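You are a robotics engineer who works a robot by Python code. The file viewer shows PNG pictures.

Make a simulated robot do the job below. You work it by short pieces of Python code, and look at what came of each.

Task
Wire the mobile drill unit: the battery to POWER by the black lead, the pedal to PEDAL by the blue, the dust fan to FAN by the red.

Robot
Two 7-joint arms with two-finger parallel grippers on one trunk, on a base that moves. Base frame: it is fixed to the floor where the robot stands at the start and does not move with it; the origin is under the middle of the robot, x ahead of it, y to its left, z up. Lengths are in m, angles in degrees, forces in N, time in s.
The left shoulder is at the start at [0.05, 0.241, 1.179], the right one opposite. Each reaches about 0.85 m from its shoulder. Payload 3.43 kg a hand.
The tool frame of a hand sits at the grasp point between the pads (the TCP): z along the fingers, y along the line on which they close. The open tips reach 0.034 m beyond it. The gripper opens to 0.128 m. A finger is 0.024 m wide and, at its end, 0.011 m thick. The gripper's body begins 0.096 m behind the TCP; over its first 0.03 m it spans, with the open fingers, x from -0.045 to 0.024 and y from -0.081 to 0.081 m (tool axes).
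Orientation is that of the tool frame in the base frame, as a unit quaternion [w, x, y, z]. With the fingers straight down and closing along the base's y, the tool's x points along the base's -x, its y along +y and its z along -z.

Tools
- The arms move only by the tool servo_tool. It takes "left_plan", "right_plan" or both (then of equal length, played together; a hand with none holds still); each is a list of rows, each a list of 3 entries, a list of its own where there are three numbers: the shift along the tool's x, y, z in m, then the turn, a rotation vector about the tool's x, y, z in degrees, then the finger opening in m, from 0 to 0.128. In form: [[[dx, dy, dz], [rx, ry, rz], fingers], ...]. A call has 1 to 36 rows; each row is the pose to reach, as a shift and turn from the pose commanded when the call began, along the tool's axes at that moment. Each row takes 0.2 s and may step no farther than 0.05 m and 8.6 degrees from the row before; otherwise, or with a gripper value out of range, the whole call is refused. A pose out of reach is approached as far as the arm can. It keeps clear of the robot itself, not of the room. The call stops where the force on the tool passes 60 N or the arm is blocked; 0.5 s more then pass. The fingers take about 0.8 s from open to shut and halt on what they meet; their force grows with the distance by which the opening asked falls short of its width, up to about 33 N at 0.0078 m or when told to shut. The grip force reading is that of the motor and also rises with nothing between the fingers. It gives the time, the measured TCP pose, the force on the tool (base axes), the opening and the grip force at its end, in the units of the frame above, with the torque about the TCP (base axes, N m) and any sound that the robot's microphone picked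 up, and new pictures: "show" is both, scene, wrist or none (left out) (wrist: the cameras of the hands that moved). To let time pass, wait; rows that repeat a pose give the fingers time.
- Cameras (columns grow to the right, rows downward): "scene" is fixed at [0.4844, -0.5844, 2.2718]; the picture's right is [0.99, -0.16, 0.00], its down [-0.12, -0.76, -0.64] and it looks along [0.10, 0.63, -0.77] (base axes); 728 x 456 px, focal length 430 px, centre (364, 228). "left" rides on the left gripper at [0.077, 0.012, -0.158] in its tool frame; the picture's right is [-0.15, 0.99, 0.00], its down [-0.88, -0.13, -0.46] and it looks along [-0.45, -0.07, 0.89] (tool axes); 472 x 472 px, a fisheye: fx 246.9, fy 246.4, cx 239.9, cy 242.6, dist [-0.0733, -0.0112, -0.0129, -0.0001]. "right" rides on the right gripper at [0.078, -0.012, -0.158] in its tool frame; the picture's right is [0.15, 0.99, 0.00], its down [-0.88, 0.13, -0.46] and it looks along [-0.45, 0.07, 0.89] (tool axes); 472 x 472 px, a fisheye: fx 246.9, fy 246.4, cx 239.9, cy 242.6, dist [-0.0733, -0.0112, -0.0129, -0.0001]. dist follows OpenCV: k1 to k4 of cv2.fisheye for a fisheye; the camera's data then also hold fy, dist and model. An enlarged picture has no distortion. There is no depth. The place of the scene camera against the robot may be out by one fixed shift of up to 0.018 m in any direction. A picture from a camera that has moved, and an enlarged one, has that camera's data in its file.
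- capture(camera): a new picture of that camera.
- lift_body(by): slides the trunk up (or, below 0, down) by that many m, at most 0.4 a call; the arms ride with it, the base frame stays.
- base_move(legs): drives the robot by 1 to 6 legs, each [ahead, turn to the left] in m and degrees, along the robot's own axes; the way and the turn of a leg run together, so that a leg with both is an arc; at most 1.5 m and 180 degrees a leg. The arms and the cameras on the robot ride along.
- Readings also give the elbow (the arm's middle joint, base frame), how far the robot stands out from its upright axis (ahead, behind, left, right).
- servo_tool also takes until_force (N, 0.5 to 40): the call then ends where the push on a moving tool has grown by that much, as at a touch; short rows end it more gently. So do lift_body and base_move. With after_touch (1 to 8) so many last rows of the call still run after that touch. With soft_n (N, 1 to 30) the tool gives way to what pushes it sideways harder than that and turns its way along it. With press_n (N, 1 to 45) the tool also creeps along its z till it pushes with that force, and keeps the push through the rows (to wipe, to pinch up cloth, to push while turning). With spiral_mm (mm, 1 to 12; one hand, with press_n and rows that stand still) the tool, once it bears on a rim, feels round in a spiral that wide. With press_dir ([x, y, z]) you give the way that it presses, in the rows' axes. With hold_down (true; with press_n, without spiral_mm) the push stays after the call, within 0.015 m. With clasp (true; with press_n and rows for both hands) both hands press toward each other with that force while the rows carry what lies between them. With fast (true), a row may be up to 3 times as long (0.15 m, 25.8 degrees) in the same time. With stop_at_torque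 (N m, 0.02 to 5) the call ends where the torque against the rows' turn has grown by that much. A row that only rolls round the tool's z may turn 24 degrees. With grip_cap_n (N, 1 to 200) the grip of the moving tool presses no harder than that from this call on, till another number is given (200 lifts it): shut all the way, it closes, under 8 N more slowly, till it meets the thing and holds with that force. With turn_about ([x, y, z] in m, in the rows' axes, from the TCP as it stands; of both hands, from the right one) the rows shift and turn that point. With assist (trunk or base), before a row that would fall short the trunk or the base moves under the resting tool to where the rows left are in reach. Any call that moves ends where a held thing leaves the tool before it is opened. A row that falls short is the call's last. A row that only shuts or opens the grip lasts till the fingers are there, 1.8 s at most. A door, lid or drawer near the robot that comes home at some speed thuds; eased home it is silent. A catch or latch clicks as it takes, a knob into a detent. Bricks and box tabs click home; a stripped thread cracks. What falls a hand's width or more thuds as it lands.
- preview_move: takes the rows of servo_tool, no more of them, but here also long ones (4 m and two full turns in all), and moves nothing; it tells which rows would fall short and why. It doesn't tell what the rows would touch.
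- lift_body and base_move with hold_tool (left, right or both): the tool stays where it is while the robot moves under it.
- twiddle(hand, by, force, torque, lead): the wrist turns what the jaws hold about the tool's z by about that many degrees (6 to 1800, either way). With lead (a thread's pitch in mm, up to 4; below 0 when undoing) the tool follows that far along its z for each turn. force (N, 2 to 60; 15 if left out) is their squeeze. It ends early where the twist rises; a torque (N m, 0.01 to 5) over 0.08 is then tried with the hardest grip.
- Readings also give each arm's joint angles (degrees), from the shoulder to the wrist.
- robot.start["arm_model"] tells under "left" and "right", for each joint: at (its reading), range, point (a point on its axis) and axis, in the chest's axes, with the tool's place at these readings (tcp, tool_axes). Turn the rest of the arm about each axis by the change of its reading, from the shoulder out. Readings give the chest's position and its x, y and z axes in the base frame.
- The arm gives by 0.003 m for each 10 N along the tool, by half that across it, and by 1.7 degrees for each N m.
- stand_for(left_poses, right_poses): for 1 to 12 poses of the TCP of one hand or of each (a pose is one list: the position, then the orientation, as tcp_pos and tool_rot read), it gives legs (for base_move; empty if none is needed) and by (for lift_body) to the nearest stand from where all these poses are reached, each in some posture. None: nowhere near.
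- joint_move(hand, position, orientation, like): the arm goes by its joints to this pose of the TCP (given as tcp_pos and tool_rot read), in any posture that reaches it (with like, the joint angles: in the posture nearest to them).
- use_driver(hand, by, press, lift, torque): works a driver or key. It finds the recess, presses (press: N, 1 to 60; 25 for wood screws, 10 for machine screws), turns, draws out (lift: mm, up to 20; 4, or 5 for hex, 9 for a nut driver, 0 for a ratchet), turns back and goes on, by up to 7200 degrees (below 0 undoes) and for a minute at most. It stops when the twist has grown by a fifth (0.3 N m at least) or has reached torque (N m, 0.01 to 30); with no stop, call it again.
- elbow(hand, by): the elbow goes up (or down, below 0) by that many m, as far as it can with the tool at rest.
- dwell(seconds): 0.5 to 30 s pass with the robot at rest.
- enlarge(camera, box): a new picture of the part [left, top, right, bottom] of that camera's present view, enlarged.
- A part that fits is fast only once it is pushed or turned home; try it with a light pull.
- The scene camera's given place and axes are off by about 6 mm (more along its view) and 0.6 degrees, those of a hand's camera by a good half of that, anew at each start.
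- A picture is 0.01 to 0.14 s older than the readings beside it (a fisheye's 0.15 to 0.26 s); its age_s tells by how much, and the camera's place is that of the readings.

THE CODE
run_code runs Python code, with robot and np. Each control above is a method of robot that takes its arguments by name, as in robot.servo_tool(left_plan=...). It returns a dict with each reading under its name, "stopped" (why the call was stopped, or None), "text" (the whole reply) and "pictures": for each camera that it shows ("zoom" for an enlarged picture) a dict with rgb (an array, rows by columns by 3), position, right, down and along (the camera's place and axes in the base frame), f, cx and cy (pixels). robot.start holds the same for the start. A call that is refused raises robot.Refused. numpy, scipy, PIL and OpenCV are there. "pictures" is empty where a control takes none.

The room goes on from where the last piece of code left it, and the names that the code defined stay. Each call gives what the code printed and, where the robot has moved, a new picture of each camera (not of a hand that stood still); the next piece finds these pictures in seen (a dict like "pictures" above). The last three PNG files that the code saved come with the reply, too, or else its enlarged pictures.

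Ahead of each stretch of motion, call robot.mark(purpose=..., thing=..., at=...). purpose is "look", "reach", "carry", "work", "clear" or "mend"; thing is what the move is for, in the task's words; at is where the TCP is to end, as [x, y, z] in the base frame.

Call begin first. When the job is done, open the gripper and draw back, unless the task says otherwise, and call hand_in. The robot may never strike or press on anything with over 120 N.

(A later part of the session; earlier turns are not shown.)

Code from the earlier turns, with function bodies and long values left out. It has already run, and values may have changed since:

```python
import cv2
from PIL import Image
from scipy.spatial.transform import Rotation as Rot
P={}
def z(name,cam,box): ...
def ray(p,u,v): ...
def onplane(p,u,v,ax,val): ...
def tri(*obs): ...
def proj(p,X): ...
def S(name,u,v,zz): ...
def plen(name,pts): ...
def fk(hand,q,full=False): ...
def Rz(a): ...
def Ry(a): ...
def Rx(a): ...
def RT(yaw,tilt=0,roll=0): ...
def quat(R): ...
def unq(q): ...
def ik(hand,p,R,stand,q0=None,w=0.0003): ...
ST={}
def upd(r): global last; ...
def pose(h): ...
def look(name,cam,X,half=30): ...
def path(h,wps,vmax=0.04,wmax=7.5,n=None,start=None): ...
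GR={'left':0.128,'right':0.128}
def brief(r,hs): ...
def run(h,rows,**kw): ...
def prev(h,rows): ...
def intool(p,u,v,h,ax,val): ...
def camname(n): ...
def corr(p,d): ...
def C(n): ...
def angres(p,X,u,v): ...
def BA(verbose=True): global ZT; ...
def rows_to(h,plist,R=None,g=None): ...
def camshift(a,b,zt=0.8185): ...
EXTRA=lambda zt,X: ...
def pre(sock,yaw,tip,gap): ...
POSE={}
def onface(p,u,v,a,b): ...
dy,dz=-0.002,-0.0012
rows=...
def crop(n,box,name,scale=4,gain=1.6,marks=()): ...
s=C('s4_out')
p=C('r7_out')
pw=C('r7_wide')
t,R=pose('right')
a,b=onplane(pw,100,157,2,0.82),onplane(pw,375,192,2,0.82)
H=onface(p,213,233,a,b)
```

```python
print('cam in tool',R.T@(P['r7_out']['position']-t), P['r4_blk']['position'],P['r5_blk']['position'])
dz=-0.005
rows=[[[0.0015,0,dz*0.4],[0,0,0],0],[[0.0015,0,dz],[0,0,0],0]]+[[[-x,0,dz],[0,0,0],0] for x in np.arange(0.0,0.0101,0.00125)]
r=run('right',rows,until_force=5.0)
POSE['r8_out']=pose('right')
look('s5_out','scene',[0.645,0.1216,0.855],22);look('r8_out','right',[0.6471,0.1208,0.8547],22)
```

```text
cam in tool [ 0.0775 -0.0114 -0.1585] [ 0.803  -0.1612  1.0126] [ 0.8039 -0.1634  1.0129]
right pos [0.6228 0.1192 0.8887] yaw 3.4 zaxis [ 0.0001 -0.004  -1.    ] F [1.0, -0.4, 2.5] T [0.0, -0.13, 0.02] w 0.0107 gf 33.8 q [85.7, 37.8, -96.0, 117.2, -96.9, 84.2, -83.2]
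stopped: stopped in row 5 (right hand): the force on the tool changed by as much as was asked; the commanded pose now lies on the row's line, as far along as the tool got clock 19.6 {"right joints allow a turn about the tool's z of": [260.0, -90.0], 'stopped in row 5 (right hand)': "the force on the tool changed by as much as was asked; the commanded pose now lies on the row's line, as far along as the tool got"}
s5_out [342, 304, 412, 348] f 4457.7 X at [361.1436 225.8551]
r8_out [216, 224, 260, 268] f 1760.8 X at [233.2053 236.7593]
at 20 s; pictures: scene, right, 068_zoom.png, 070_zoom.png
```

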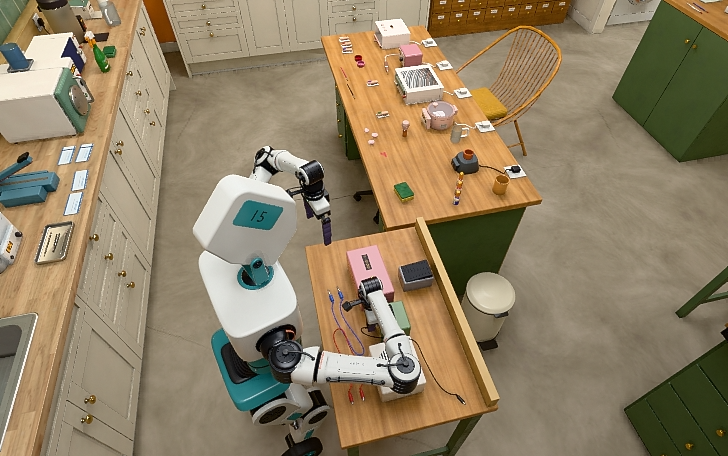

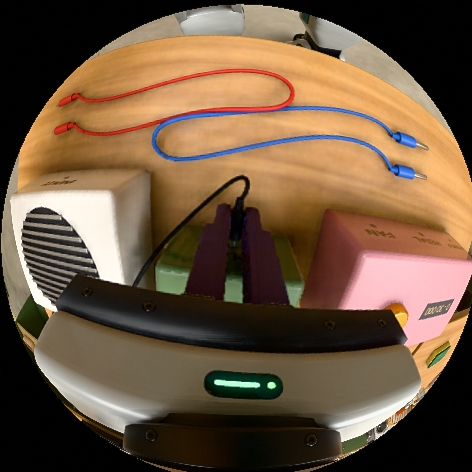

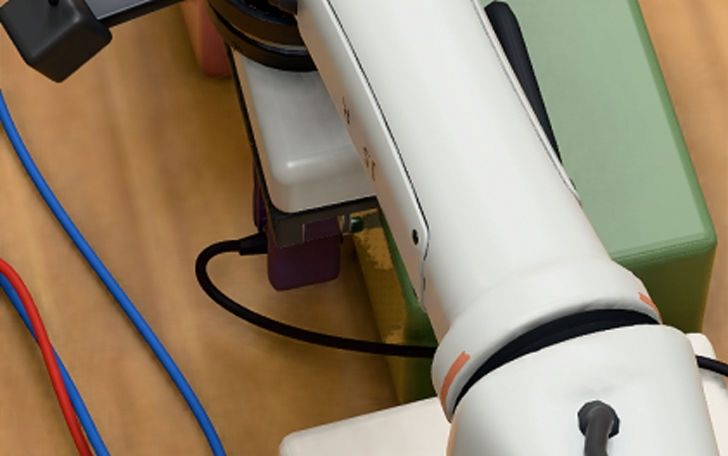

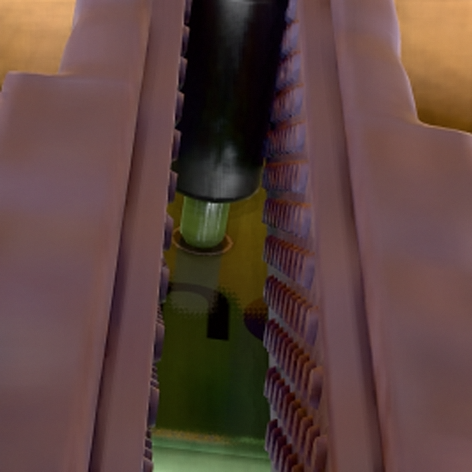

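```python
crop('r8_out',(130,150,290,310),'b.png',scale=5)
t,R=pose('right');p=C('r8_out')
print('cam in tool',R.T@(P['r8_out']['position']-t))
print(intool(p,202,250,'right',2,0.031),intool(p,202,243,'right',2,0.031),intool(C('r7_out'),215,215,'right',2,0.031))
print(r['text'])
```

```text
cam in tool [ 0.0768 -0.0123 -0.1584]
[-0.025  -0.0001  0.031 ] [-0.024  -0.0002  0.031 ] [-0.0207  0.0007  0.031 ]
clock: 19.6
left_tcp_pos: [0.4834, 0.375, 1.1662]
left_tool_rot: [-0.001, -0.178, 0.984, -0.001]
left_wrist_force: [0.3, 0.4, -0.3]
left_wrist_torque: [0.04, 0.0, -0.01]
left_gripper_width: 0.1282
left_finger_force: 0.0
left_joint angles: [109.4, 40.0, -67.8, 112.8, -60.4, 114.3, -97.6]
left_elbow: [0.3407, 0.6053, 1.2711]
right_tcp_pos: [0.6228, 0.1192, 0.8887]
right_tool_rot: [0.0, -0.03, 1.0, -0.002]
right_wrist_force: [1.0, -0.4, 2.5]
right_wrist_torque: [0.0, -0.13, 0.02]
right_gripper_width: 0.0107
right_finger_force: 33.8
right_joint angles: [85.7, 37.8, -96.0, 117.2, -96.9, 84.2, -83.2]
right_elbow: [0.6554, -0.176, 1.1592]
right joints allow a turn about the tool's z of: [260.0, -90.0]
trunk travel left (down, up): [-0.351, 0.05]
robot x, y, heading: [0.2248, 0.104, 20.2]
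stands out: [0.425, 0.28, 0.494, 0.476]
chest position: [0.2243, 0.1064, 1.1799]
chest axes: [[0.9377, 0.3473, 0.0001], [-0.3473, 0.9377, 0.0], [-0.0001, 0.0, 1.0]]
stopped in row 5 (right hand): the force on the tool changed by as much as was asked; the commanded pose now lies on the row's line, as far along as the tool got
at 20 s; pictures: b.png
```

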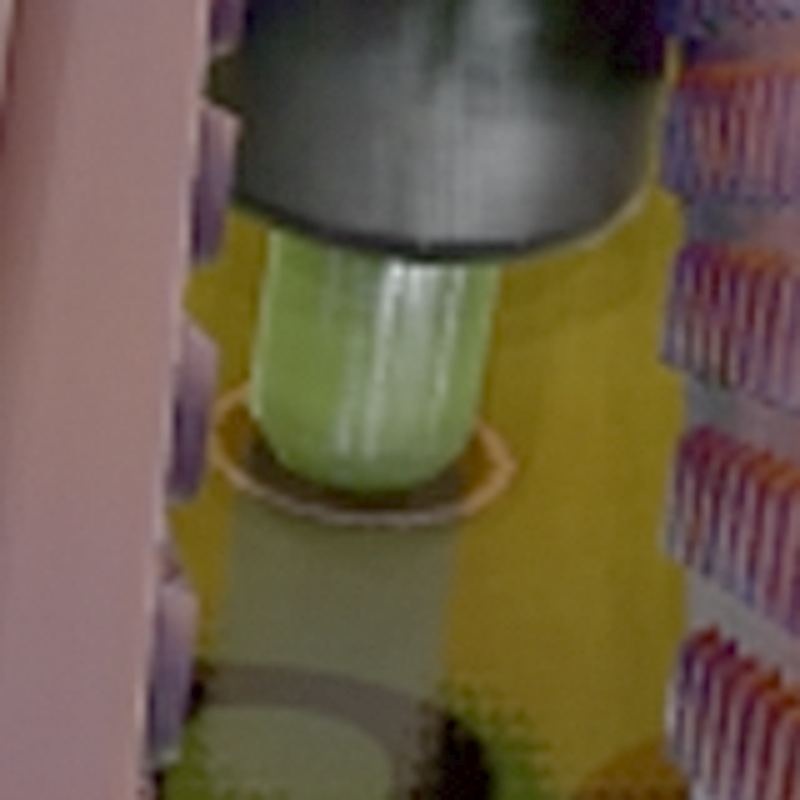

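```python
dz=-0.0003
rows=[[[-x,0,dz],[0,0,0],0] for x in np.arange(0.00125,0.0101,0.00125)]
r=run('right',rows,until_force=20.0);print(r['text'][-300:])
look('s6_out','scene',[0.645,0.1216,0.855],22);look('r9_out','right',[0.6471,0.1208,0.8547],22)
```

```text
right pos [0.6275 0.1191 0.8873] yaw 3.8 zaxis [-0.0137 -0.0085 -0.9999] F [-8.9, 0.1, 3.4] T [-0.01, 0.17, 0.0] w 0.0107 gf 32.9 q [85.7, 37.8, -95.8, 115.5, -95.8, 84.2, -85.2]
stopped: None clock 21.4 {"right joints allow a turn about the tool's z of": [260.0, -80.0]}
 turn about the tool's z of: [260.0, -80.0]
trunk travel left (down, up): [-0.351, 0.05]
robot x, y, heading: [0.2247, 0.104, 20.2]
stands out: [0.432, 0.28, 0.494, 0.476]
chest position: [0.2242, 0.1067, 1.1791]
chest axes: [[0.9377, 0.3473, 0.0011], [-0.3473, 0.9377, -0.0004], [-0.0012, 0.0, 1.0]]
s6_out [342, 304, 412, 348] f 4457.7 X at [361.1436 225.8551]
r9_out [214, 221, 258, 265] f 1760.8 X at [238.6452 233.6694]
at 21 s; pictures: scene, right, 074_zoom.png, 076_zoom.png
```

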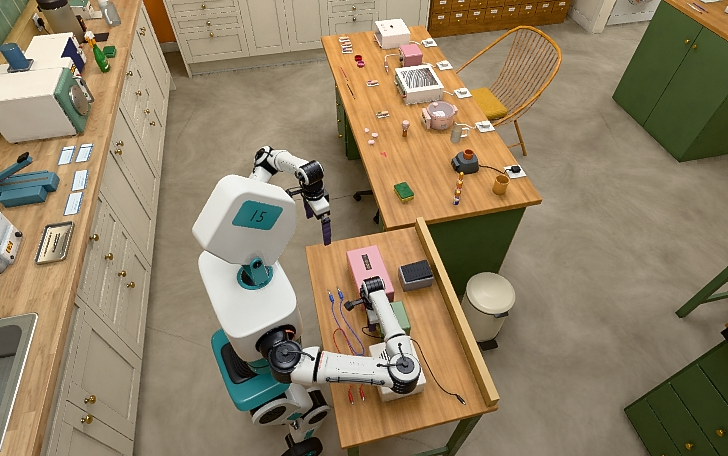

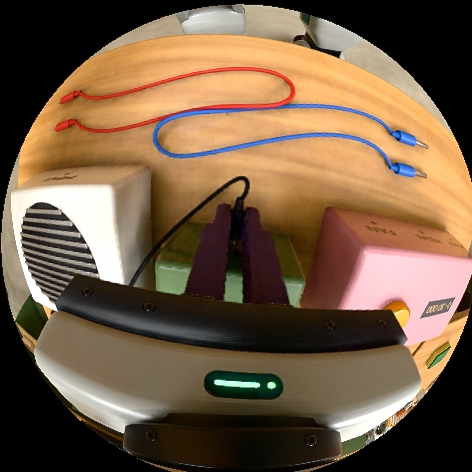

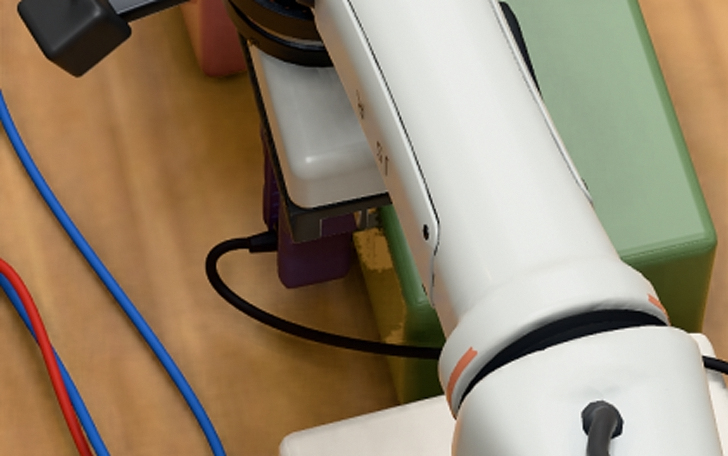

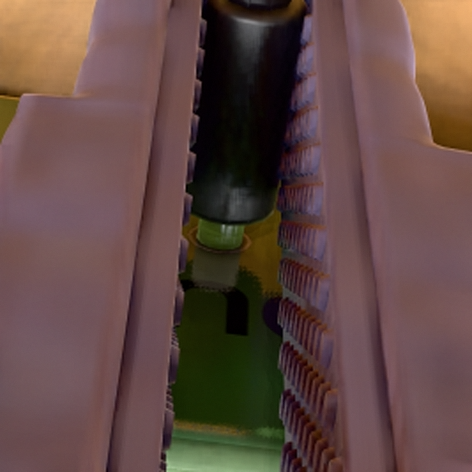

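```python
xs=np.arange(0.0015,0.0091,0.0015)
rows=[[[-x,0,-0.0008*min(1,x/0.004)],[0,0,0],0] for x in xs]
r=run('right',rows,until_force=14.0);print(r['text'][-200:])
look('s7_out','scene',[0.645,0.1216,0.855],22);look('r10_out','right',[0.6471,0.1208,0.8547],22)
```

```text
right pos [0.6381 0.1201 0.888 ] yaw 3.4 zaxis [-0.0098 -0.0083 -0.9999] F [-3.8, -1.2, 0.8] T [-0.02, 0.08, 0.0] w 0.0107 gf 33.2 q [85.7, 37.8, -95.6, 113.7, -95.9, 84.2, -86.8]
stopped: None clock 23.1 {"right joints allow a turn about the tool's z of": [260.0, -80.0]}
 heading: [0.2248, 0.104, 20.2]
stands out: [0.442, 0.28, 0.494, 0.476]
chest position: [0.2246, 0.1071, 1.1795]
chest axes: [[0.9378, 0.3473, 0.0004], [-0.3473, 0.9378, 0.0], [-0.0004, -0.0001, 1.0]]
s7_out [342, 304, 412, 348] f 4457.7 X at [361.1436 225.8551]
r10_out [218, 209, 262, 253] f 1760.8 X at [232.6696 237.185 ]
at 23 s; pictures: scene, right, 080_zoom.png, 082_zoom.png
```

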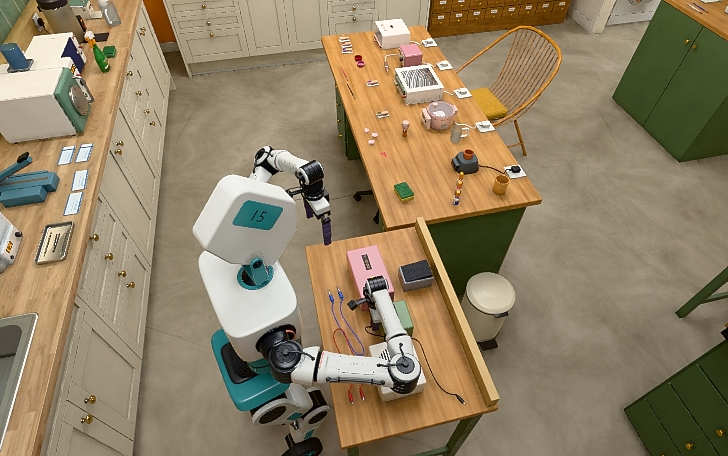

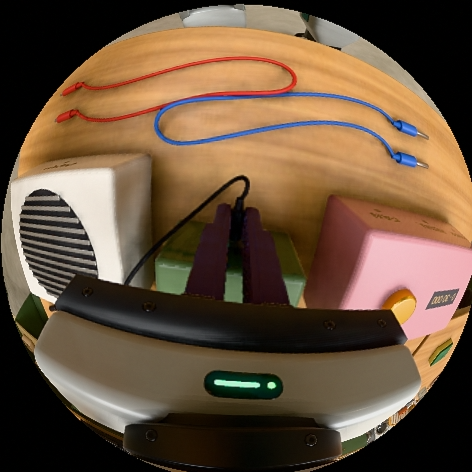

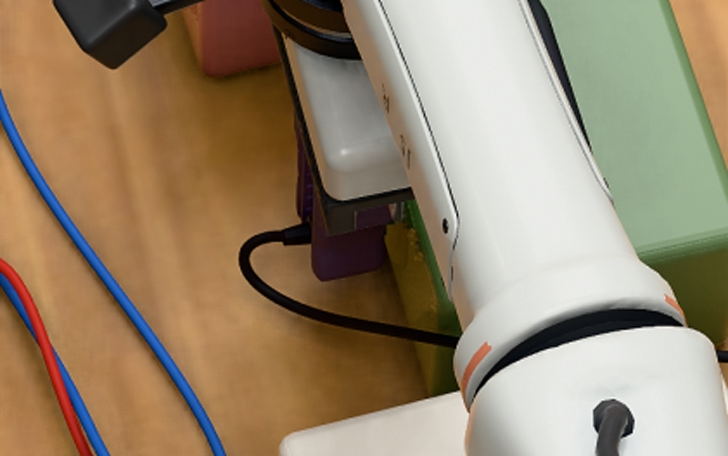

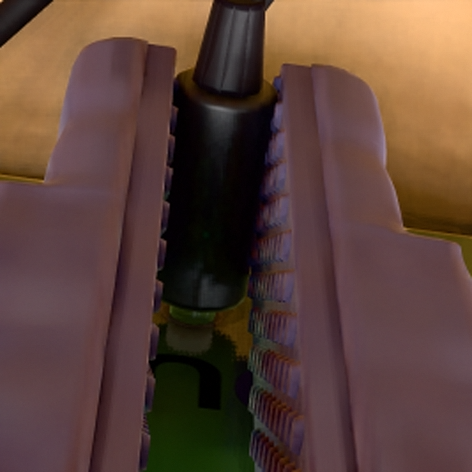

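```python
tL,RL=pose('left')
p=look('s_lhand','scene',tL+[0,0,0.12],50)
s=C('s_lhand')
HB=[([-0.012,-0.022,-0.096],[0.012,0.022,0.034]),([-0.045,-0.081,-0.126],[0.024,0.081,-0.096]),([-0.045,-0.055,-0.185],[0.04,0.055,-0.126]),([-0.045,-0.045,-0.285],[0.045,0.045,-0.185]),([0.04,-0.035,-0.195],[0.11,0.035,-0.145]),([-0.08,-0.03,-0.2],[-0.04,0.03,-0.13])]
import itertools
im=P['s_lhand']['rgb'].copy()
for lo,hi in HB[1:]:
    cs=[np.array(c) for c in itertools.product(*zip(lo,hi))]
    for a,b in itertools.combinations(cs,2):
        if (a!=b).sum()==1:
            cv2.line(im,tuple(np.round(proj(s,tL+RL@a)).astype(int).tolist()),tuple(np.round(proj(s,tL+RL@b)).astype(int).tolist()),(255,0,0),1)
Image.fromarray(im).save('a.png');Image.fromarray(P['s_lhand']['rgb']).save('b.png')
look('l4_bat','left',[0.72,0.125,0.9],45);Image.fromarray(P['l4_bat']['rgb']).save('c.png')
```

```text
s_lhand [236, 148, 395, 248] f 1961.4 X at [364.1906 226.5472]
l4_bat [66, 214, 156, 304] f 797.9 X at [286.5921 223.0119]
at 23 s; pictures: a.png, b.png, c.png
```

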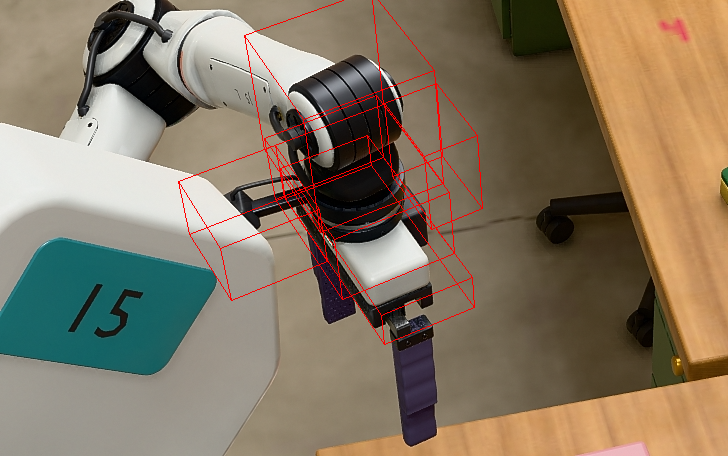

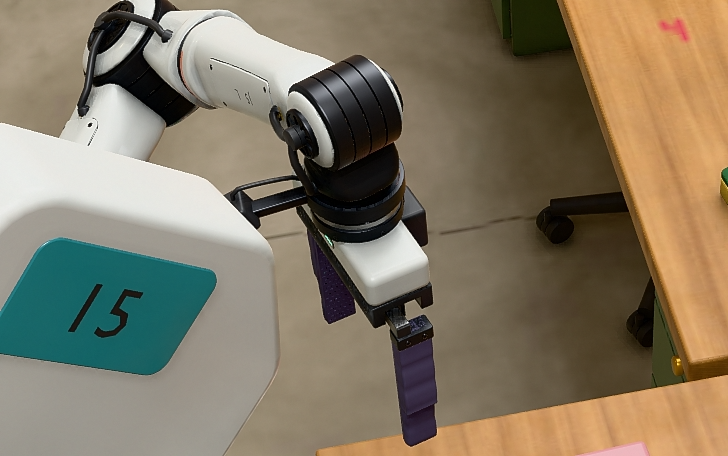

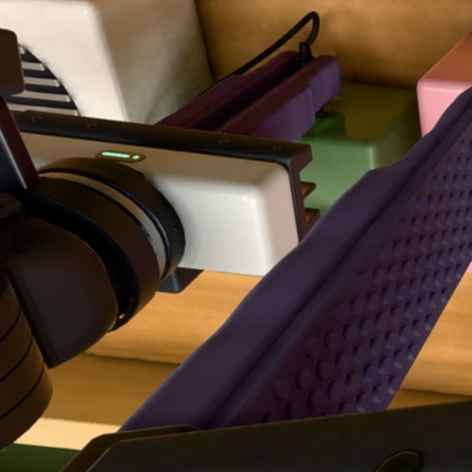

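```python
def HBX(w): return [([-0.012,-w/2-0.012,-0.03],[0.012,w/2+0.012,0.034]),([-0.012,-w/2-0.02,-0.096],[0.012,w/2+0.02,-0.03]),([-0.026,-0.068,-0.155],[0.026,0.068,-0.096]),([-0.047,-0.025,-0.16],[-0.02,0.025,-0.096]),([-0.038,-0.038,-0.275],[0.038,0.038,-0.155]),([0.025,-0.03,-0.195],[0.105,0.03,-0.145])]
def hpts(t,R,w):
    out=[]
    for lo,hi in HBX(w):
        g=[np.linspace(a,b,max(2,int((b-a)/0.015)+1)) for a,b in zip(lo,hi)]
        out.append(np.array(list(itertools.product(*g))))
    return np.vstack(out)@R.T+t
def boxd(X,lo,hi): return np.linalg.norm(np.maximum(0,np.maximum(np.array(lo)-X,X-np.array(hi))),axis=1).min()
def handd(X,t,R,w): Y=(X-t)@R;return min(boxd(Y,lo,hi) for lo,hi in HBX(w))
def segd(X,a,b):
    u=np.clip((X-a)@(b-a)/((b-a)@(b-a)),0,1);return np.linalg.norm(X-a-u[:,None]*(b-a),axis=1).min()
ENV={'unit':([0.58,0.207,0.8],[0.73,0.445,0.91]),'knob':([0.64,0.245,0.8],[0.69,0.29,0.93]),'pedal':([0.775,0.265,0.8],[0.9,0.35,0.895]),'fan':([0.6,-0.137,0.8],[0.765,0.045,0.905]),'handle':([0.70,0.075,0.8],[0.72,0.175,0.935])}
def stand_now():
    x,y,hd=ST['robot x, y, heading'];return (x,y,hd,ST['chest position'][2])
def clear(h,t,R,w,env=ENV):
    o='right' if h=='left' else 'left';to,Ro=pose(o);X=hpts(t,R,w)
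    d={'hand':handd(X,to,Ro,ST[o+'_gripper_width']),'fore':segd(X,to-0.236*Ro[:,2],np.array(ST[o+'_elbow']))-0.04}
    for k,(lo,hi) in env.items(): d[k]=boxd(X,lo,hi)
    return d
tip=np.array([0.744,0.133,0.903])
for yaw,tilt,roll in [(5,0,-20),(5,0,-30),(5,0,-40),(-15,0,-30),(-15,10,-30),(-30,10,-25),(-30,15,-30),(-45,20,-20),(-45,20,-30),(-60,25,-15)]:
    R=RT(yaw,tilt,roll);t=tip-0.034*R[:,2]
    q,e,pts=ik('left',t,R,stand_now());d=clear('left',t,R,0.0)
    print((yaw,tilt,roll),R[:,2],round(e,4),np.round(q),{k:round(float(v),3) for k,v in d.items()})
```

```text
(5, 0, -20) [ 0.0298 -0.3407 -0.9397] 0.0 [  79.   -7.  -75.   54.  -94.   83. -136.] {'hand': 0.0, 'fore': 0.008, 'unit': 0.056, 'knob': 0.075, 'pedal': 0.11, 'fan': 0.076, 'handle': 0.01}
(5, 0, -30) [ 0.0436 -0.4981 -0.866 ] 0.0 [  75.   -1.  -71.   59.  -91.   78. -140.] {'hand': 0.026, 'fore': 0.042, 'unit': 0.046, 'knob': 0.054, 'pedal': 0.088, 'fan': 0.077, 'handle': 0.01}
(5, 0, -40) [ 0.056  -0.6403 -0.766 ] 0.0 [  69.    3.  -66.   61.  -87.   75. -146.] {'hand': 0.031, 'fore': 0.069, 'unit': 0.035, 'knob': 0.033, 'pedal': 0.066, 'fan': 0.078, 'handle': 0.009}
(-15, 0, -30) [-0.1294 -0.483  -0.866 ] 0.0 [  78.  -14.  -67.   32.  -88.   89. -172.] {'hand': 0.035, 'fore': 0.063, 'unit': 0.047, 'knob': 0.08, 'pedal': 0.087, 'fan': 0.075, 'handle': 0.01}
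(-15, 10, -30) [ 0.0403 -0.5206 -0.8529] 0.0 [  74.   -1.  -70.   59.  -90.   78. -158.] {'hand': 0.013, 'fore': 0.045, 'unit': 0.042, 'knob': 0.06, 'pedal': 0.088, 'fan': 0.076, 'handle': 0.008}
(-30, 10, -25) [-0.0577 -0.4473 -0.8925] 0.0132 [  77.   -6.  -71.   52.  -90.   84. -172.] {'hand': 0.012, 'fore': 0.045, 'unit': 0.049, 'knob': 0.086, 'pedal': 0.093, 'fan': 0.074, 'handle': 0.008}
(-30, 15, -30) [-0.0173 -0.5477 -0.8365] 0.0108 [  73.   -2.  -67.   57.  -90.   81. -172.] {'hand': 0.016, 'fore': 0.057, 'unit': 0.041, 'knob': 0.075, 'pedal': 0.08, 'fan': 0.075, 'handle': 0.008}
(-45, 20, -20) [ 0.0146 -0.4691 -0.883 ] 0.0401 [  79.    2.  -79.   70.  -90.   74. -172.] {'hand': 0.007, 'fore': 0.044, 'unit': 0.047, 'knob': 0.085, 'pedal': 0.092, 'fan': 0.073, 'handle': 0.007}
(-45, 20, -30) [-0.0904 -0.5741 -0.8138] 0.0598 [  72.    2.  -69.   68.  -90.   79. -172.] {'hand': 0.027, 'fore': 0.073, 'unit': 0.043, 'knob': 0.076, 'pedal': 0.072, 'fan': 0.075, 'handle': 0.007}
(-60, 25, -15) [ 0.0082 -0.4833 -0.8754] 0.0825 [  85.    6.  -89.   82.  -90.   64. -172.] {'hand': 0.01, 'fore': 0.043, 'unit': 0.048, 'knob': 0.084, 'pedal': 0.095, 'fan': 0.074, 'handle': 0.007}
at 23 s; pictures: none, as the robot has not moved
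```

```python
def checkpath(h,rows,env=ENV):
    p0,R0_=pose(h);m={}
    for i,(d,rv,g) in enumerate(rows):
        t=p0+R0_@np.array(d);R=R0_@Rot.from_rotvec(np.radians(rv)).as_matrix()
        for k,v in clear(h,t,R,g,env).items():
            if k not in m or v<m[k][0]: m[k]=(round(float(v),3),i)
    print(m);return m
Rh=RT(5,0,-35);th=np.array([0.745,0.135,0.918])-0.034*Rh[:,2]
rows=path('left',[([0.68,0.34,1.09],RT(10,0,-18),0.04),([0.742,0.235,1.01],Rh,0.0),(th,Rh,0.0)])
m=checkpath('left',rows);prev('left',rows)
assert m['hand'][0]>0.02 and m['fore'][0]>0.02
robot.mark(purpose='reach',thing='battery, to hold it down',at=th.tolist())
r=run('left',rows)
look('l5_bat','left',[0.745,0.135,0.905],60);look('s8_bat','scene',[0.72,0.135,0.93],35)
```

```text
{'hand': (0.035, 15), 'fore': (0.052, 15), 'unit': (0.041, 12), 'knob': (0.058, 15), 'pedal': (0.089, 11), 'fan': (0.082, 15), 'handle': (0.011, 15)}
16 rows; every row is in reach
left pos [0.7427 0.1547 0.9448] yaw 4.7 zaxis [ 0.0499 -0.5671 -0.8221] F [0.3, 0.2, 0.7] T [-0.01, -0.01, 0.01] w 0.0 gf 25.7 q [81.9, 2.6, -83.5, 60.1, -72.9, 68.8, -143.6]
stopped: None clock 26.7 {"left joints allow a turn about the tool's z of": [30.0, -350.0]}
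l5_bat [187, 156, 307, 276] f 895.5 X at [233.6454 248.2509]
s8_bat [342, 274, 453, 344] f 2802.0 X at [364.4319 229.7345]
at 27 s; pictures: scene, left, 091_zoom.png, 093_zoom.png
```

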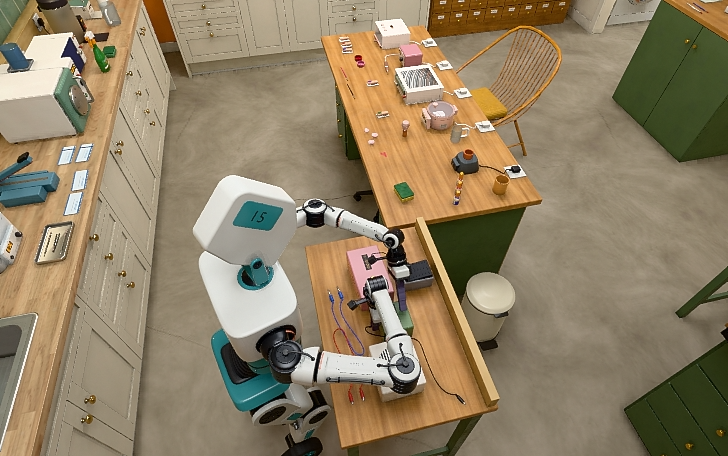

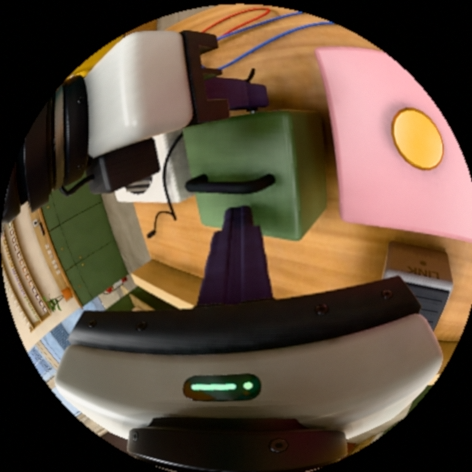

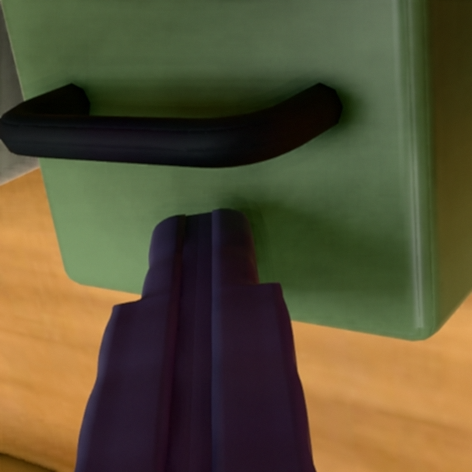

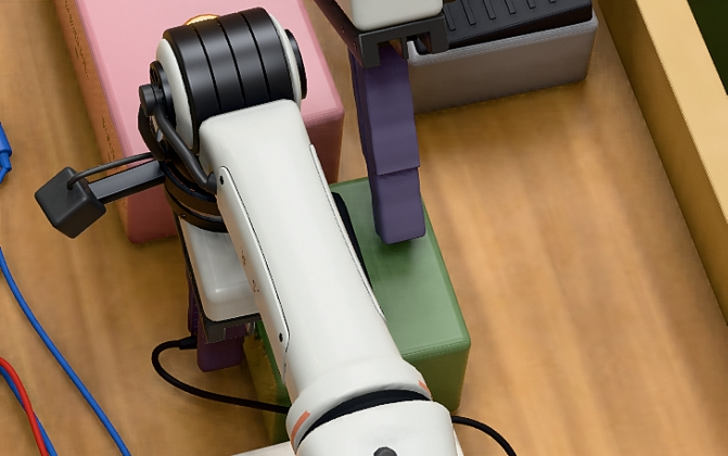

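```python
def holddown(h,n=20,k=7):
    t,R=pose(h)
    return run(h,[[[0,0,0],[0,0,0],GR[h]]]*k,press_n=n,press_dir=(R.T@[0,0,-1.]).tolist(),hold_down=True)
robot.mark(purpose='work',thing='battery, hold it down',at=(th-[0,0,0.01]).tolist())
r=holddown('left');print(r['text'][-400:]);print(r['right_wrist_force'])
```

```text
left pos [0.7422 0.1546 0.9379] yaw 4.8 zaxis [ 0.0522 -0.5774 -0.8148] F [-3.9, 3.5, 19.9] T [-0.09, 0.17, -0.05] w 0.0 gf 25.5 q [80.7, 2.6, -83.4, 59.5, -72.9, 68.1, -144.8]
stopped: None clock 28.2 {'left_mean force': [-2.39, 2.48, 12.77], 'left_still pressing with': 20, 'right_mean force': [-2.92, -1.19, -0.34], "left joints allow a turn about the tool's z of": [20.0, -350.0]}
37.8, -95.6, 113.6, -95.8, 84.3, -86.9]
right_elbow: [0.6554, -0.1748, 1.1591]
left joints allow a turn about the tool's z of: [20.0, -350.0]
trunk travel left (down, up): [-0.351, 0.05]
robot x, y, heading: [0.2248, 0.104, 20.2]
stands out: [0.591, 0.28, 0.302, 0.475]
chest position: [0.2229, 0.1072, 1.1781]
chest axes: [[0.9377, 0.3474, 0.0021], [-0.3474, 0.9377, -0.001], [-0.0023, 0.0002, 1.0]]
[-3.1, -0.3, 0.2]
at 28 s; pictures: scene, left
```

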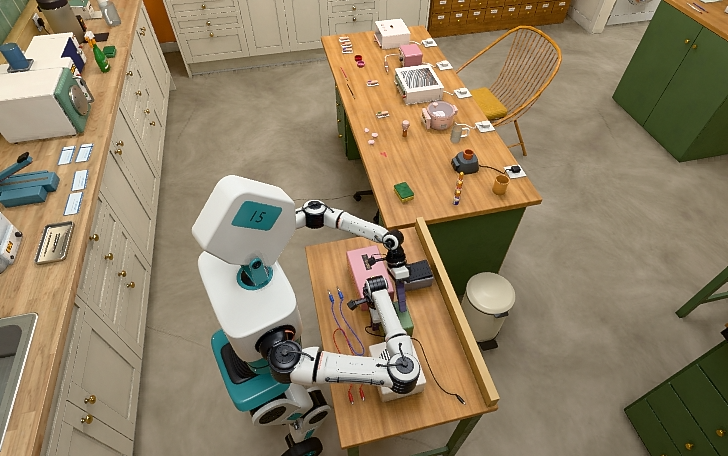

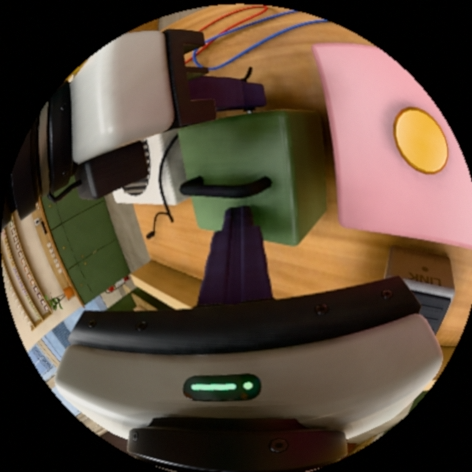

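```python
robot.mark(purpose='work',thing='black plug into the battery OUT',at=[0.642,0.120,0.888])
xs=np.arange(0.0015,0.0121,0.0015)
rows=[[[-x,0,-0.0003],[0,0,0],0] for x in xs]
r=run('right',rows,until_force=17.0);print(r['text'][-200:],r['left_wrist_force'])
look('l6_bat','left',[0.657,0.121,0.855],22);look('r11_out','right',[0.657,0.1208,0.8547],22)
crop('r11_out',(100,100,340,340),'b.png',scale=3,gain=2)
```

```text
right pos [0.6462 0.1213 0.8888] yaw 3.5 zaxis [-0.0217 -0.0107 -0.9997] F [-13.2, -3.2, -2.2] T [-0.04, 0.31, -0.05] w 0.0107 gf 33.2 q [85.8, 37.6, -95.3, 111.4, -94.6, 84.5, -89.1]
stopped: None clock 30.1 {'left_still pressing with': 20, "right joints allow a turn about the tool's z of": [260.0, -80.0], 'heard': 'snap'}
248, 0.104, 20.2]
stands out: [0.591, 0.28, 0.302, 0.474]
chest position: [0.223, 0.1069, 1.178]
chest axes: [[0.9378, 0.3472, 0.0022], [-0.3472, 0.9378, -0.0006], [-0.0023, -0.0002, 1.0]]
heard: snap [3.7, 2.3, 17.8]
l6_bat [231, 91, 275, 135] f 1737.4 X at [229.5022 264.1021]
r11_out [217, 212, 261, 256] f 1760.8 X at [239.1307 239.5123]
at 30 s; pictures: scene, right, b.png
```

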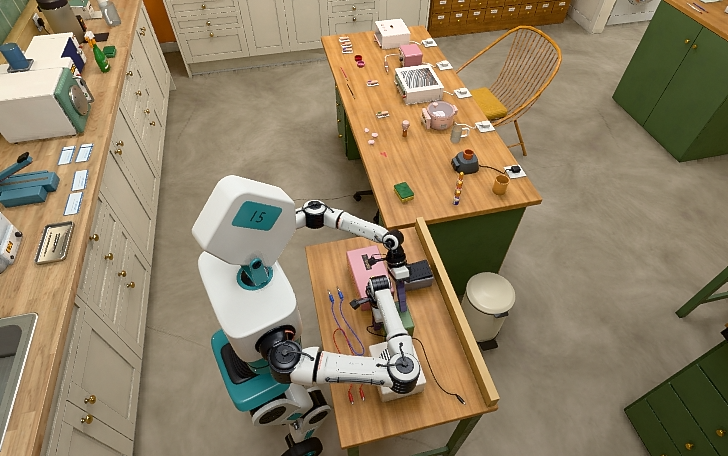

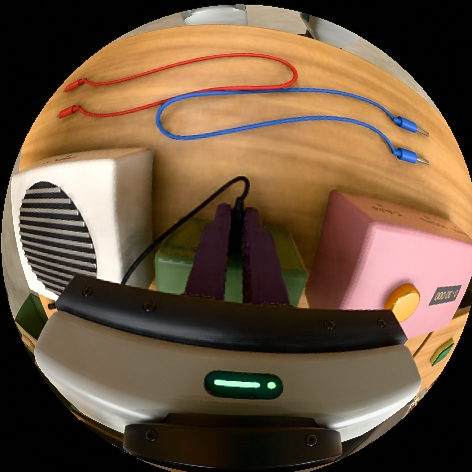

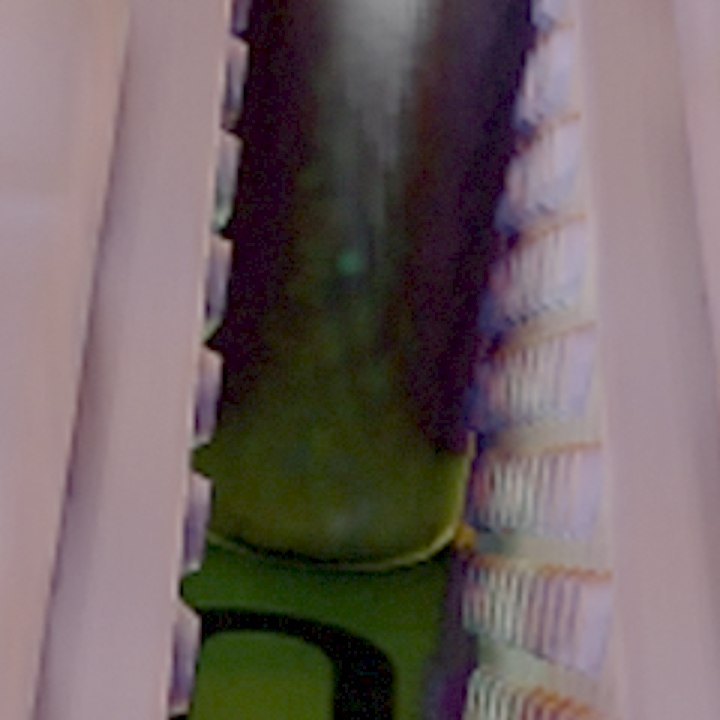

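```python
rows=[[[x,0,0],[0,0,0],0] for x in (0.004,0.007,0.0085,0.0085,0.0085)]
r=run('right',rows)
look('l6_bat','left',[0.657,0.121,0.855],22);look('s9_blk','scene',[0.80,-0.09,0.85],45)
crop('l6_bat',(100,100,400,400),'b.png',scale=3,gain=1.8);Image.fromarray(P['s9_blk']['rgb']).save('a.png')
```

```text
right pos [0.645  0.1204 0.889 ] yaw 3.3 zaxis [ 0.0022 -0.0079 -1.    ] F [3.0, -1.6, -2.3] T [-0.03, -0.02, -0.1] w 0.0107 gf 33.0 q [85.8, 37.7, -95.5, 112.8, -96.1, 84.4, -87.4]
stopped: None clock 31.2 {'left_mean force': [0.96, 2.59, 21.44], 'left_still pressing with': 20, 'right_mean force': [2.69, -2.26, -1.95], "right joints allow a turn about the tool's z of": [260.0, -80.0]}
l6_bat [231, 92, 275, 136] f 1749.0 X at [230.9603 253.7016]
s9_blk [362, 332, 505, 422] f 2179.3 X at [364.817  227.3071]
at 31 s; pictures: scene, b.png, a.png
```

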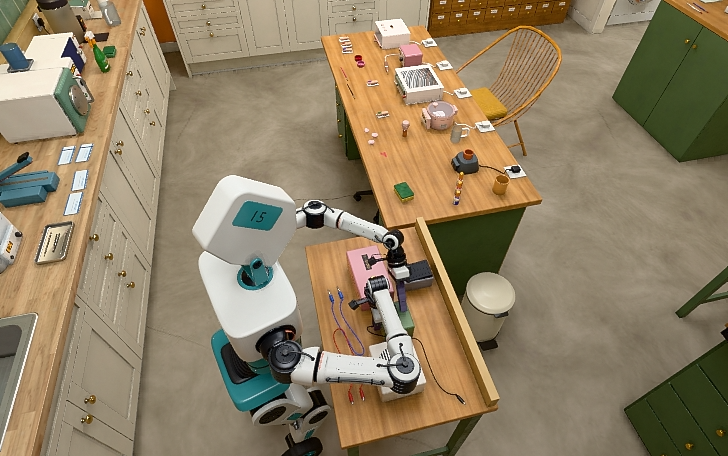

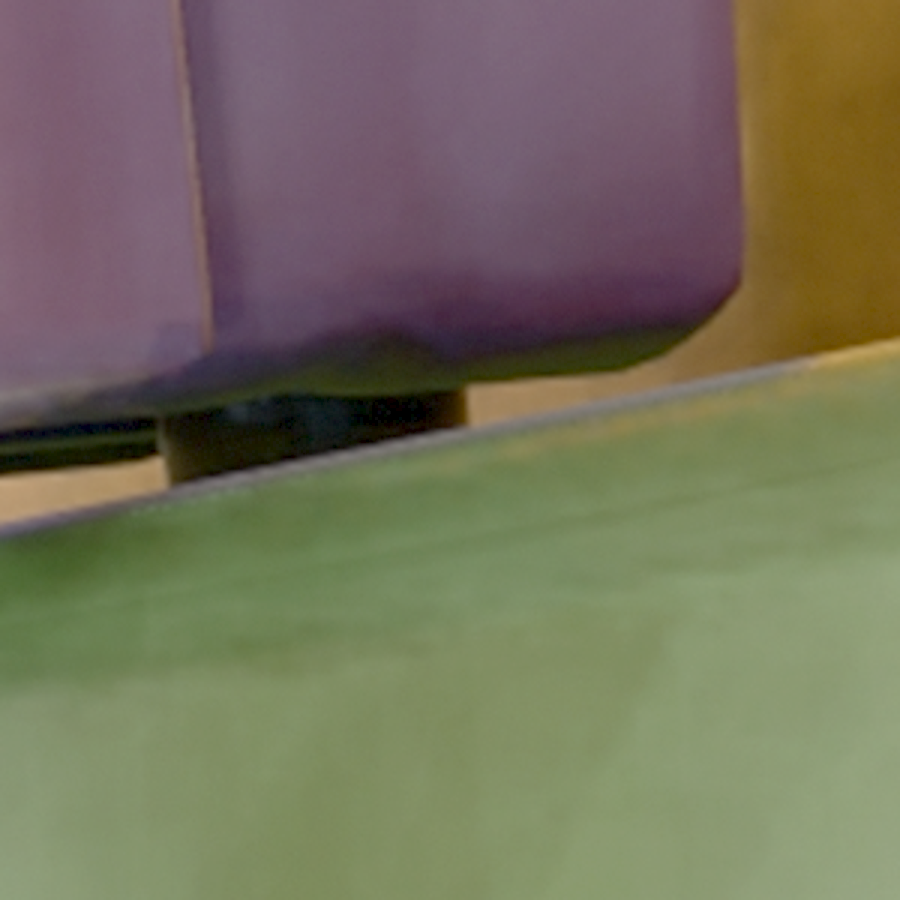

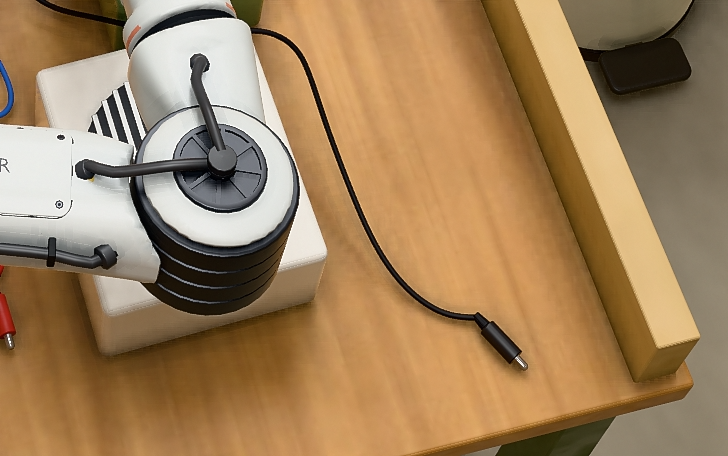

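```python
W=BA(False);ZT=0.8195
s=C('s9_blk');a=onplane(s,527,369,2,ZT+0.006);b=onplane(s,478,317,2,ZT+0.005);yB=np.degrees(np.arctan2(*(a-b)[1::-1]));print(a,b,yB,np.linalg.norm(a-b))
gB=a-Rz(yB)[:,0]*0.0245;gB[2]=0.895
def both(wl,wr,**kw):
    n=max(len(path('left',wl)),len(path('right',wr)))
    return path('left',wl,n=n),path('right',wr,n=n)
def run2(rl,rr,**kw):
    r=upd(robot.servo_tool(left_plan=rl,right_plan=rr,**kw));GR['left']=rl[-1][2];GR['right']=rr[-1][2];brief(r,['left','right']);return r
RhU=RT(6,0,-25);thU=np.array([0.682,0.405,0.925])-0.034*RhU[:,2]
tR,RR=pose('right');tL,RL=pose('left')
GR['right']=0.028
wl=[(tL+[0,0.03,0.045],None,0),([0.70,0.36,1.0],RhU,0),(thU,RhU,0)]
wr=[(tR+[-0.004,0,0.05],None,0.028),([0.67,0.08,0.995],RT(-3),0.028),([0.80,-0.09,0.985],RT(yB*0.7),0.028),([gB[0],gB[1],0.93],RT(yB),0.028),(gB,RT(yB),0.028)]
rl,rr=both(wl,wr)
rl=[[[0,0,0],[0,0,0],0.0]]+rl;rr=[[[0,0,0],[0,0,0],0.028]]+rr
checkpath('left',rl)
print(len(rr),robot.preview_move(left_plan=rl,right_plan=rr)['text'])
print(ik('right',gB-[0,0,0.04],RT(yB),stand_now())[:2])
```

```text
right [ 0.0029 -0.0014  0.0039] [-0.5553  0.0971  0.1471]
left [0.001  0.0009 0.0023] [-0.0933 -0.0499  0.3777]
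scene [-0.0011 -0.0041 -0.0102] [-0.0186  0.1523  0.3601]
zt 0.8201177630181953 fx 0.011767021761477441 rms 0.5009070371583699
[ 0.8851 -0.1907  0.8255] [ 0.8641 -0.1532  0.8245] -60.711354773864656 0.043039294918002714
{'hand': (0.03, 0), 'fore': (0.056, 3), 'unit': (0.01, 17), 'knob': (0.038, 9), 'pedal': (0.074, 8), 'fan': (0.081, 0), 'handle': (0.013, 0)}
18 every row is in reach
(array([  64.2796,   58.3323,  -64.9523,   67.5722, -103.2197,   87.5053,
        -92.4829]), np.float64(9.295636435183777e-07))
at 31 s; pictures: scene
```

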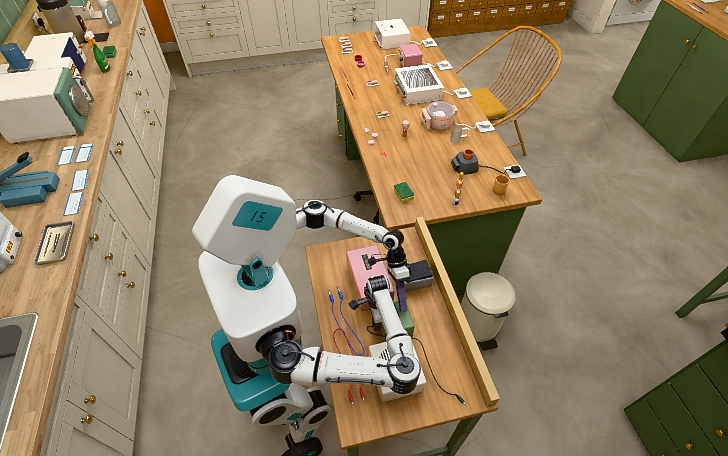

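```python
thU=np.array([0.682,0.405,0.932])-0.034*RhU[:,2]
wl=[(tL+[0,0.03,0.05],None,0),([0.70,0.36,1.0],RhU,0),(thU,RhU,0)]
rl,rr=both(wl,wr)
rl=[[[0,0,0],[0,0,0],0.0]]+rl;rr=[[[0,0,0],[0,0,0],0.028]]+rr
robot.mark(purpose='reach',thing='black lead, second plug',at=[float(gB[0]),float(gB[1]),0.855])
r=run2(rl,rr)
look('r12_blk','right',[0.875,-0.172,0.825],40);look('s10_out','scene',[0.65,0.12,0.855],30)
```

```text
left pos [0.6773 0.4185 0.953 ] yaw 5.9 zaxis [ 0.0352 -0.4113 -0.9108] F [0.3, 0.0, 0.0] T [0.02, -0.02, 0.01] w 0.0 gf 25.6 q [83.9, 35.0, -81.9, 74.8, -73.7, 83.2, -155.9]
right pos [ 0.8724 -0.1673  0.8932] yaw -60.5 zaxis [-0.0082 -0.0022 -1.    ] F [-0.1, 0.5, -0.5] T [0.0, 0.0, 0.02] w 0.0276 gf 0.0 q [84.3, 61.2, -91.1, 68.8, -90.3, 83.7, -91.5]
stopped: None clock 36.1 {"left joints allow a turn about the tool's z of": [10.0, -350.0], "right joints allow a turn about the tool's z of": [260.0, -80.0]}
r12_blk [199, 172, 279, 252] f 1391.7 X at [236.5325 245.3684]
s10_out [330, 296, 426, 356] f 3261.8 X at [365.2268 227.8709]
at 36 s; pictures: scene, right, left, 113_zoom.png, 115_zoom.png
```

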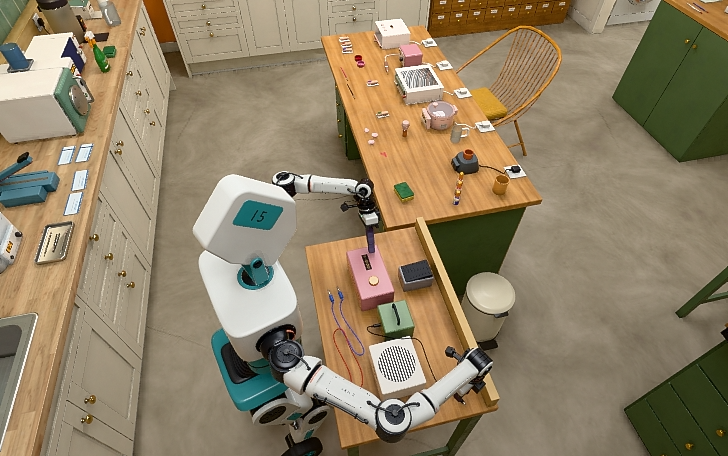

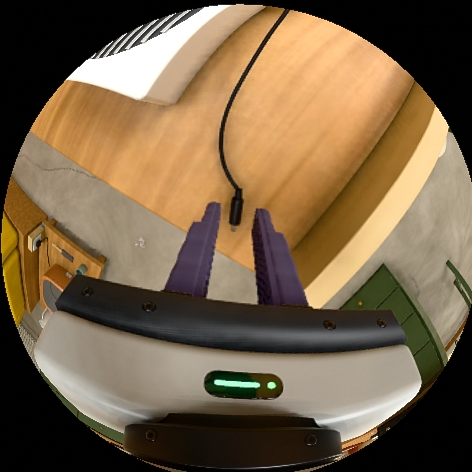

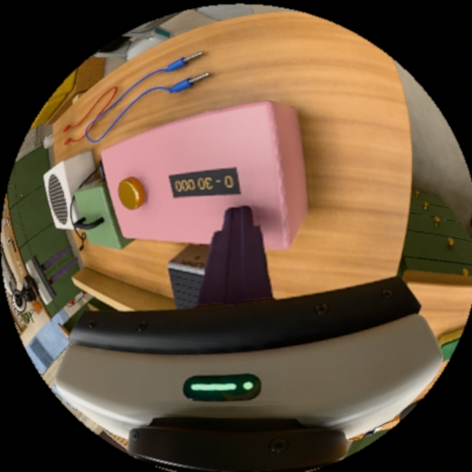

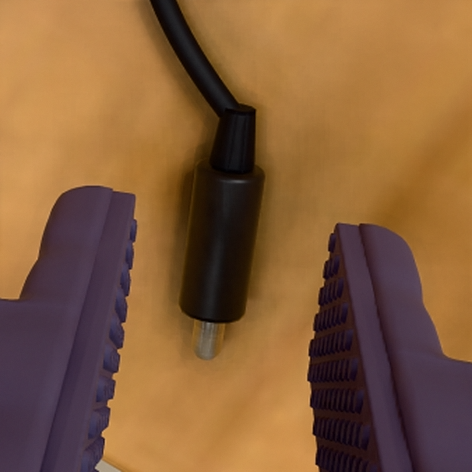

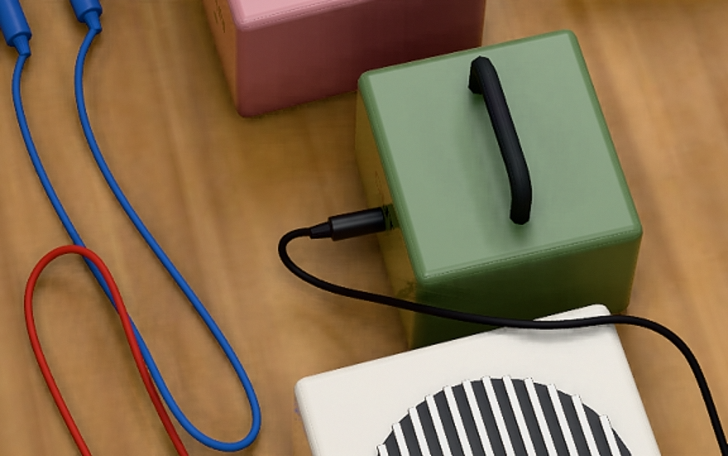

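```python
look('s11_out','scene',[0.655,0.12,0.855],12)
s=C('s11_out')
crop('s11_out',(214,128,514,328),'a.png',scale=3,gain=1.8)
look('l7_out','left',[0.655,0.12,0.855],20)
Image.fromarray(P['l7_out']['rgb']).save('b.png')
s=C('s10_out')
print([onplane(s,u,v,2,0.855) for u,v in [(310,232),(330,228),(386,219),(398,217)]])
print(onplane(s,424,279,2,0.905),onplane(s,360,74,2,0.905),onplane(s,410,349,2,0.8195))
```

```text
s11_out [360, 314, 399, 338] f 6882.1 X at [364.491 224.577]
l7_out [85, 156, 125, 196] f 1576.6 X at [262.1072 258.5766]
[array([0.6249, 0.1231, 0.855 ]), array([0.6347, 0.1236, 0.855 ]), array([0.662 , 0.1237, 0.855 ]), array([0.6679, 0.1238, 0.855 ])]
[0.6671 0.0664 0.905 ] [0.658  0.1755 0.905 ] [0.6648 0.0726 0.8195]
at 36 s; pictures: a.png, b.png
```

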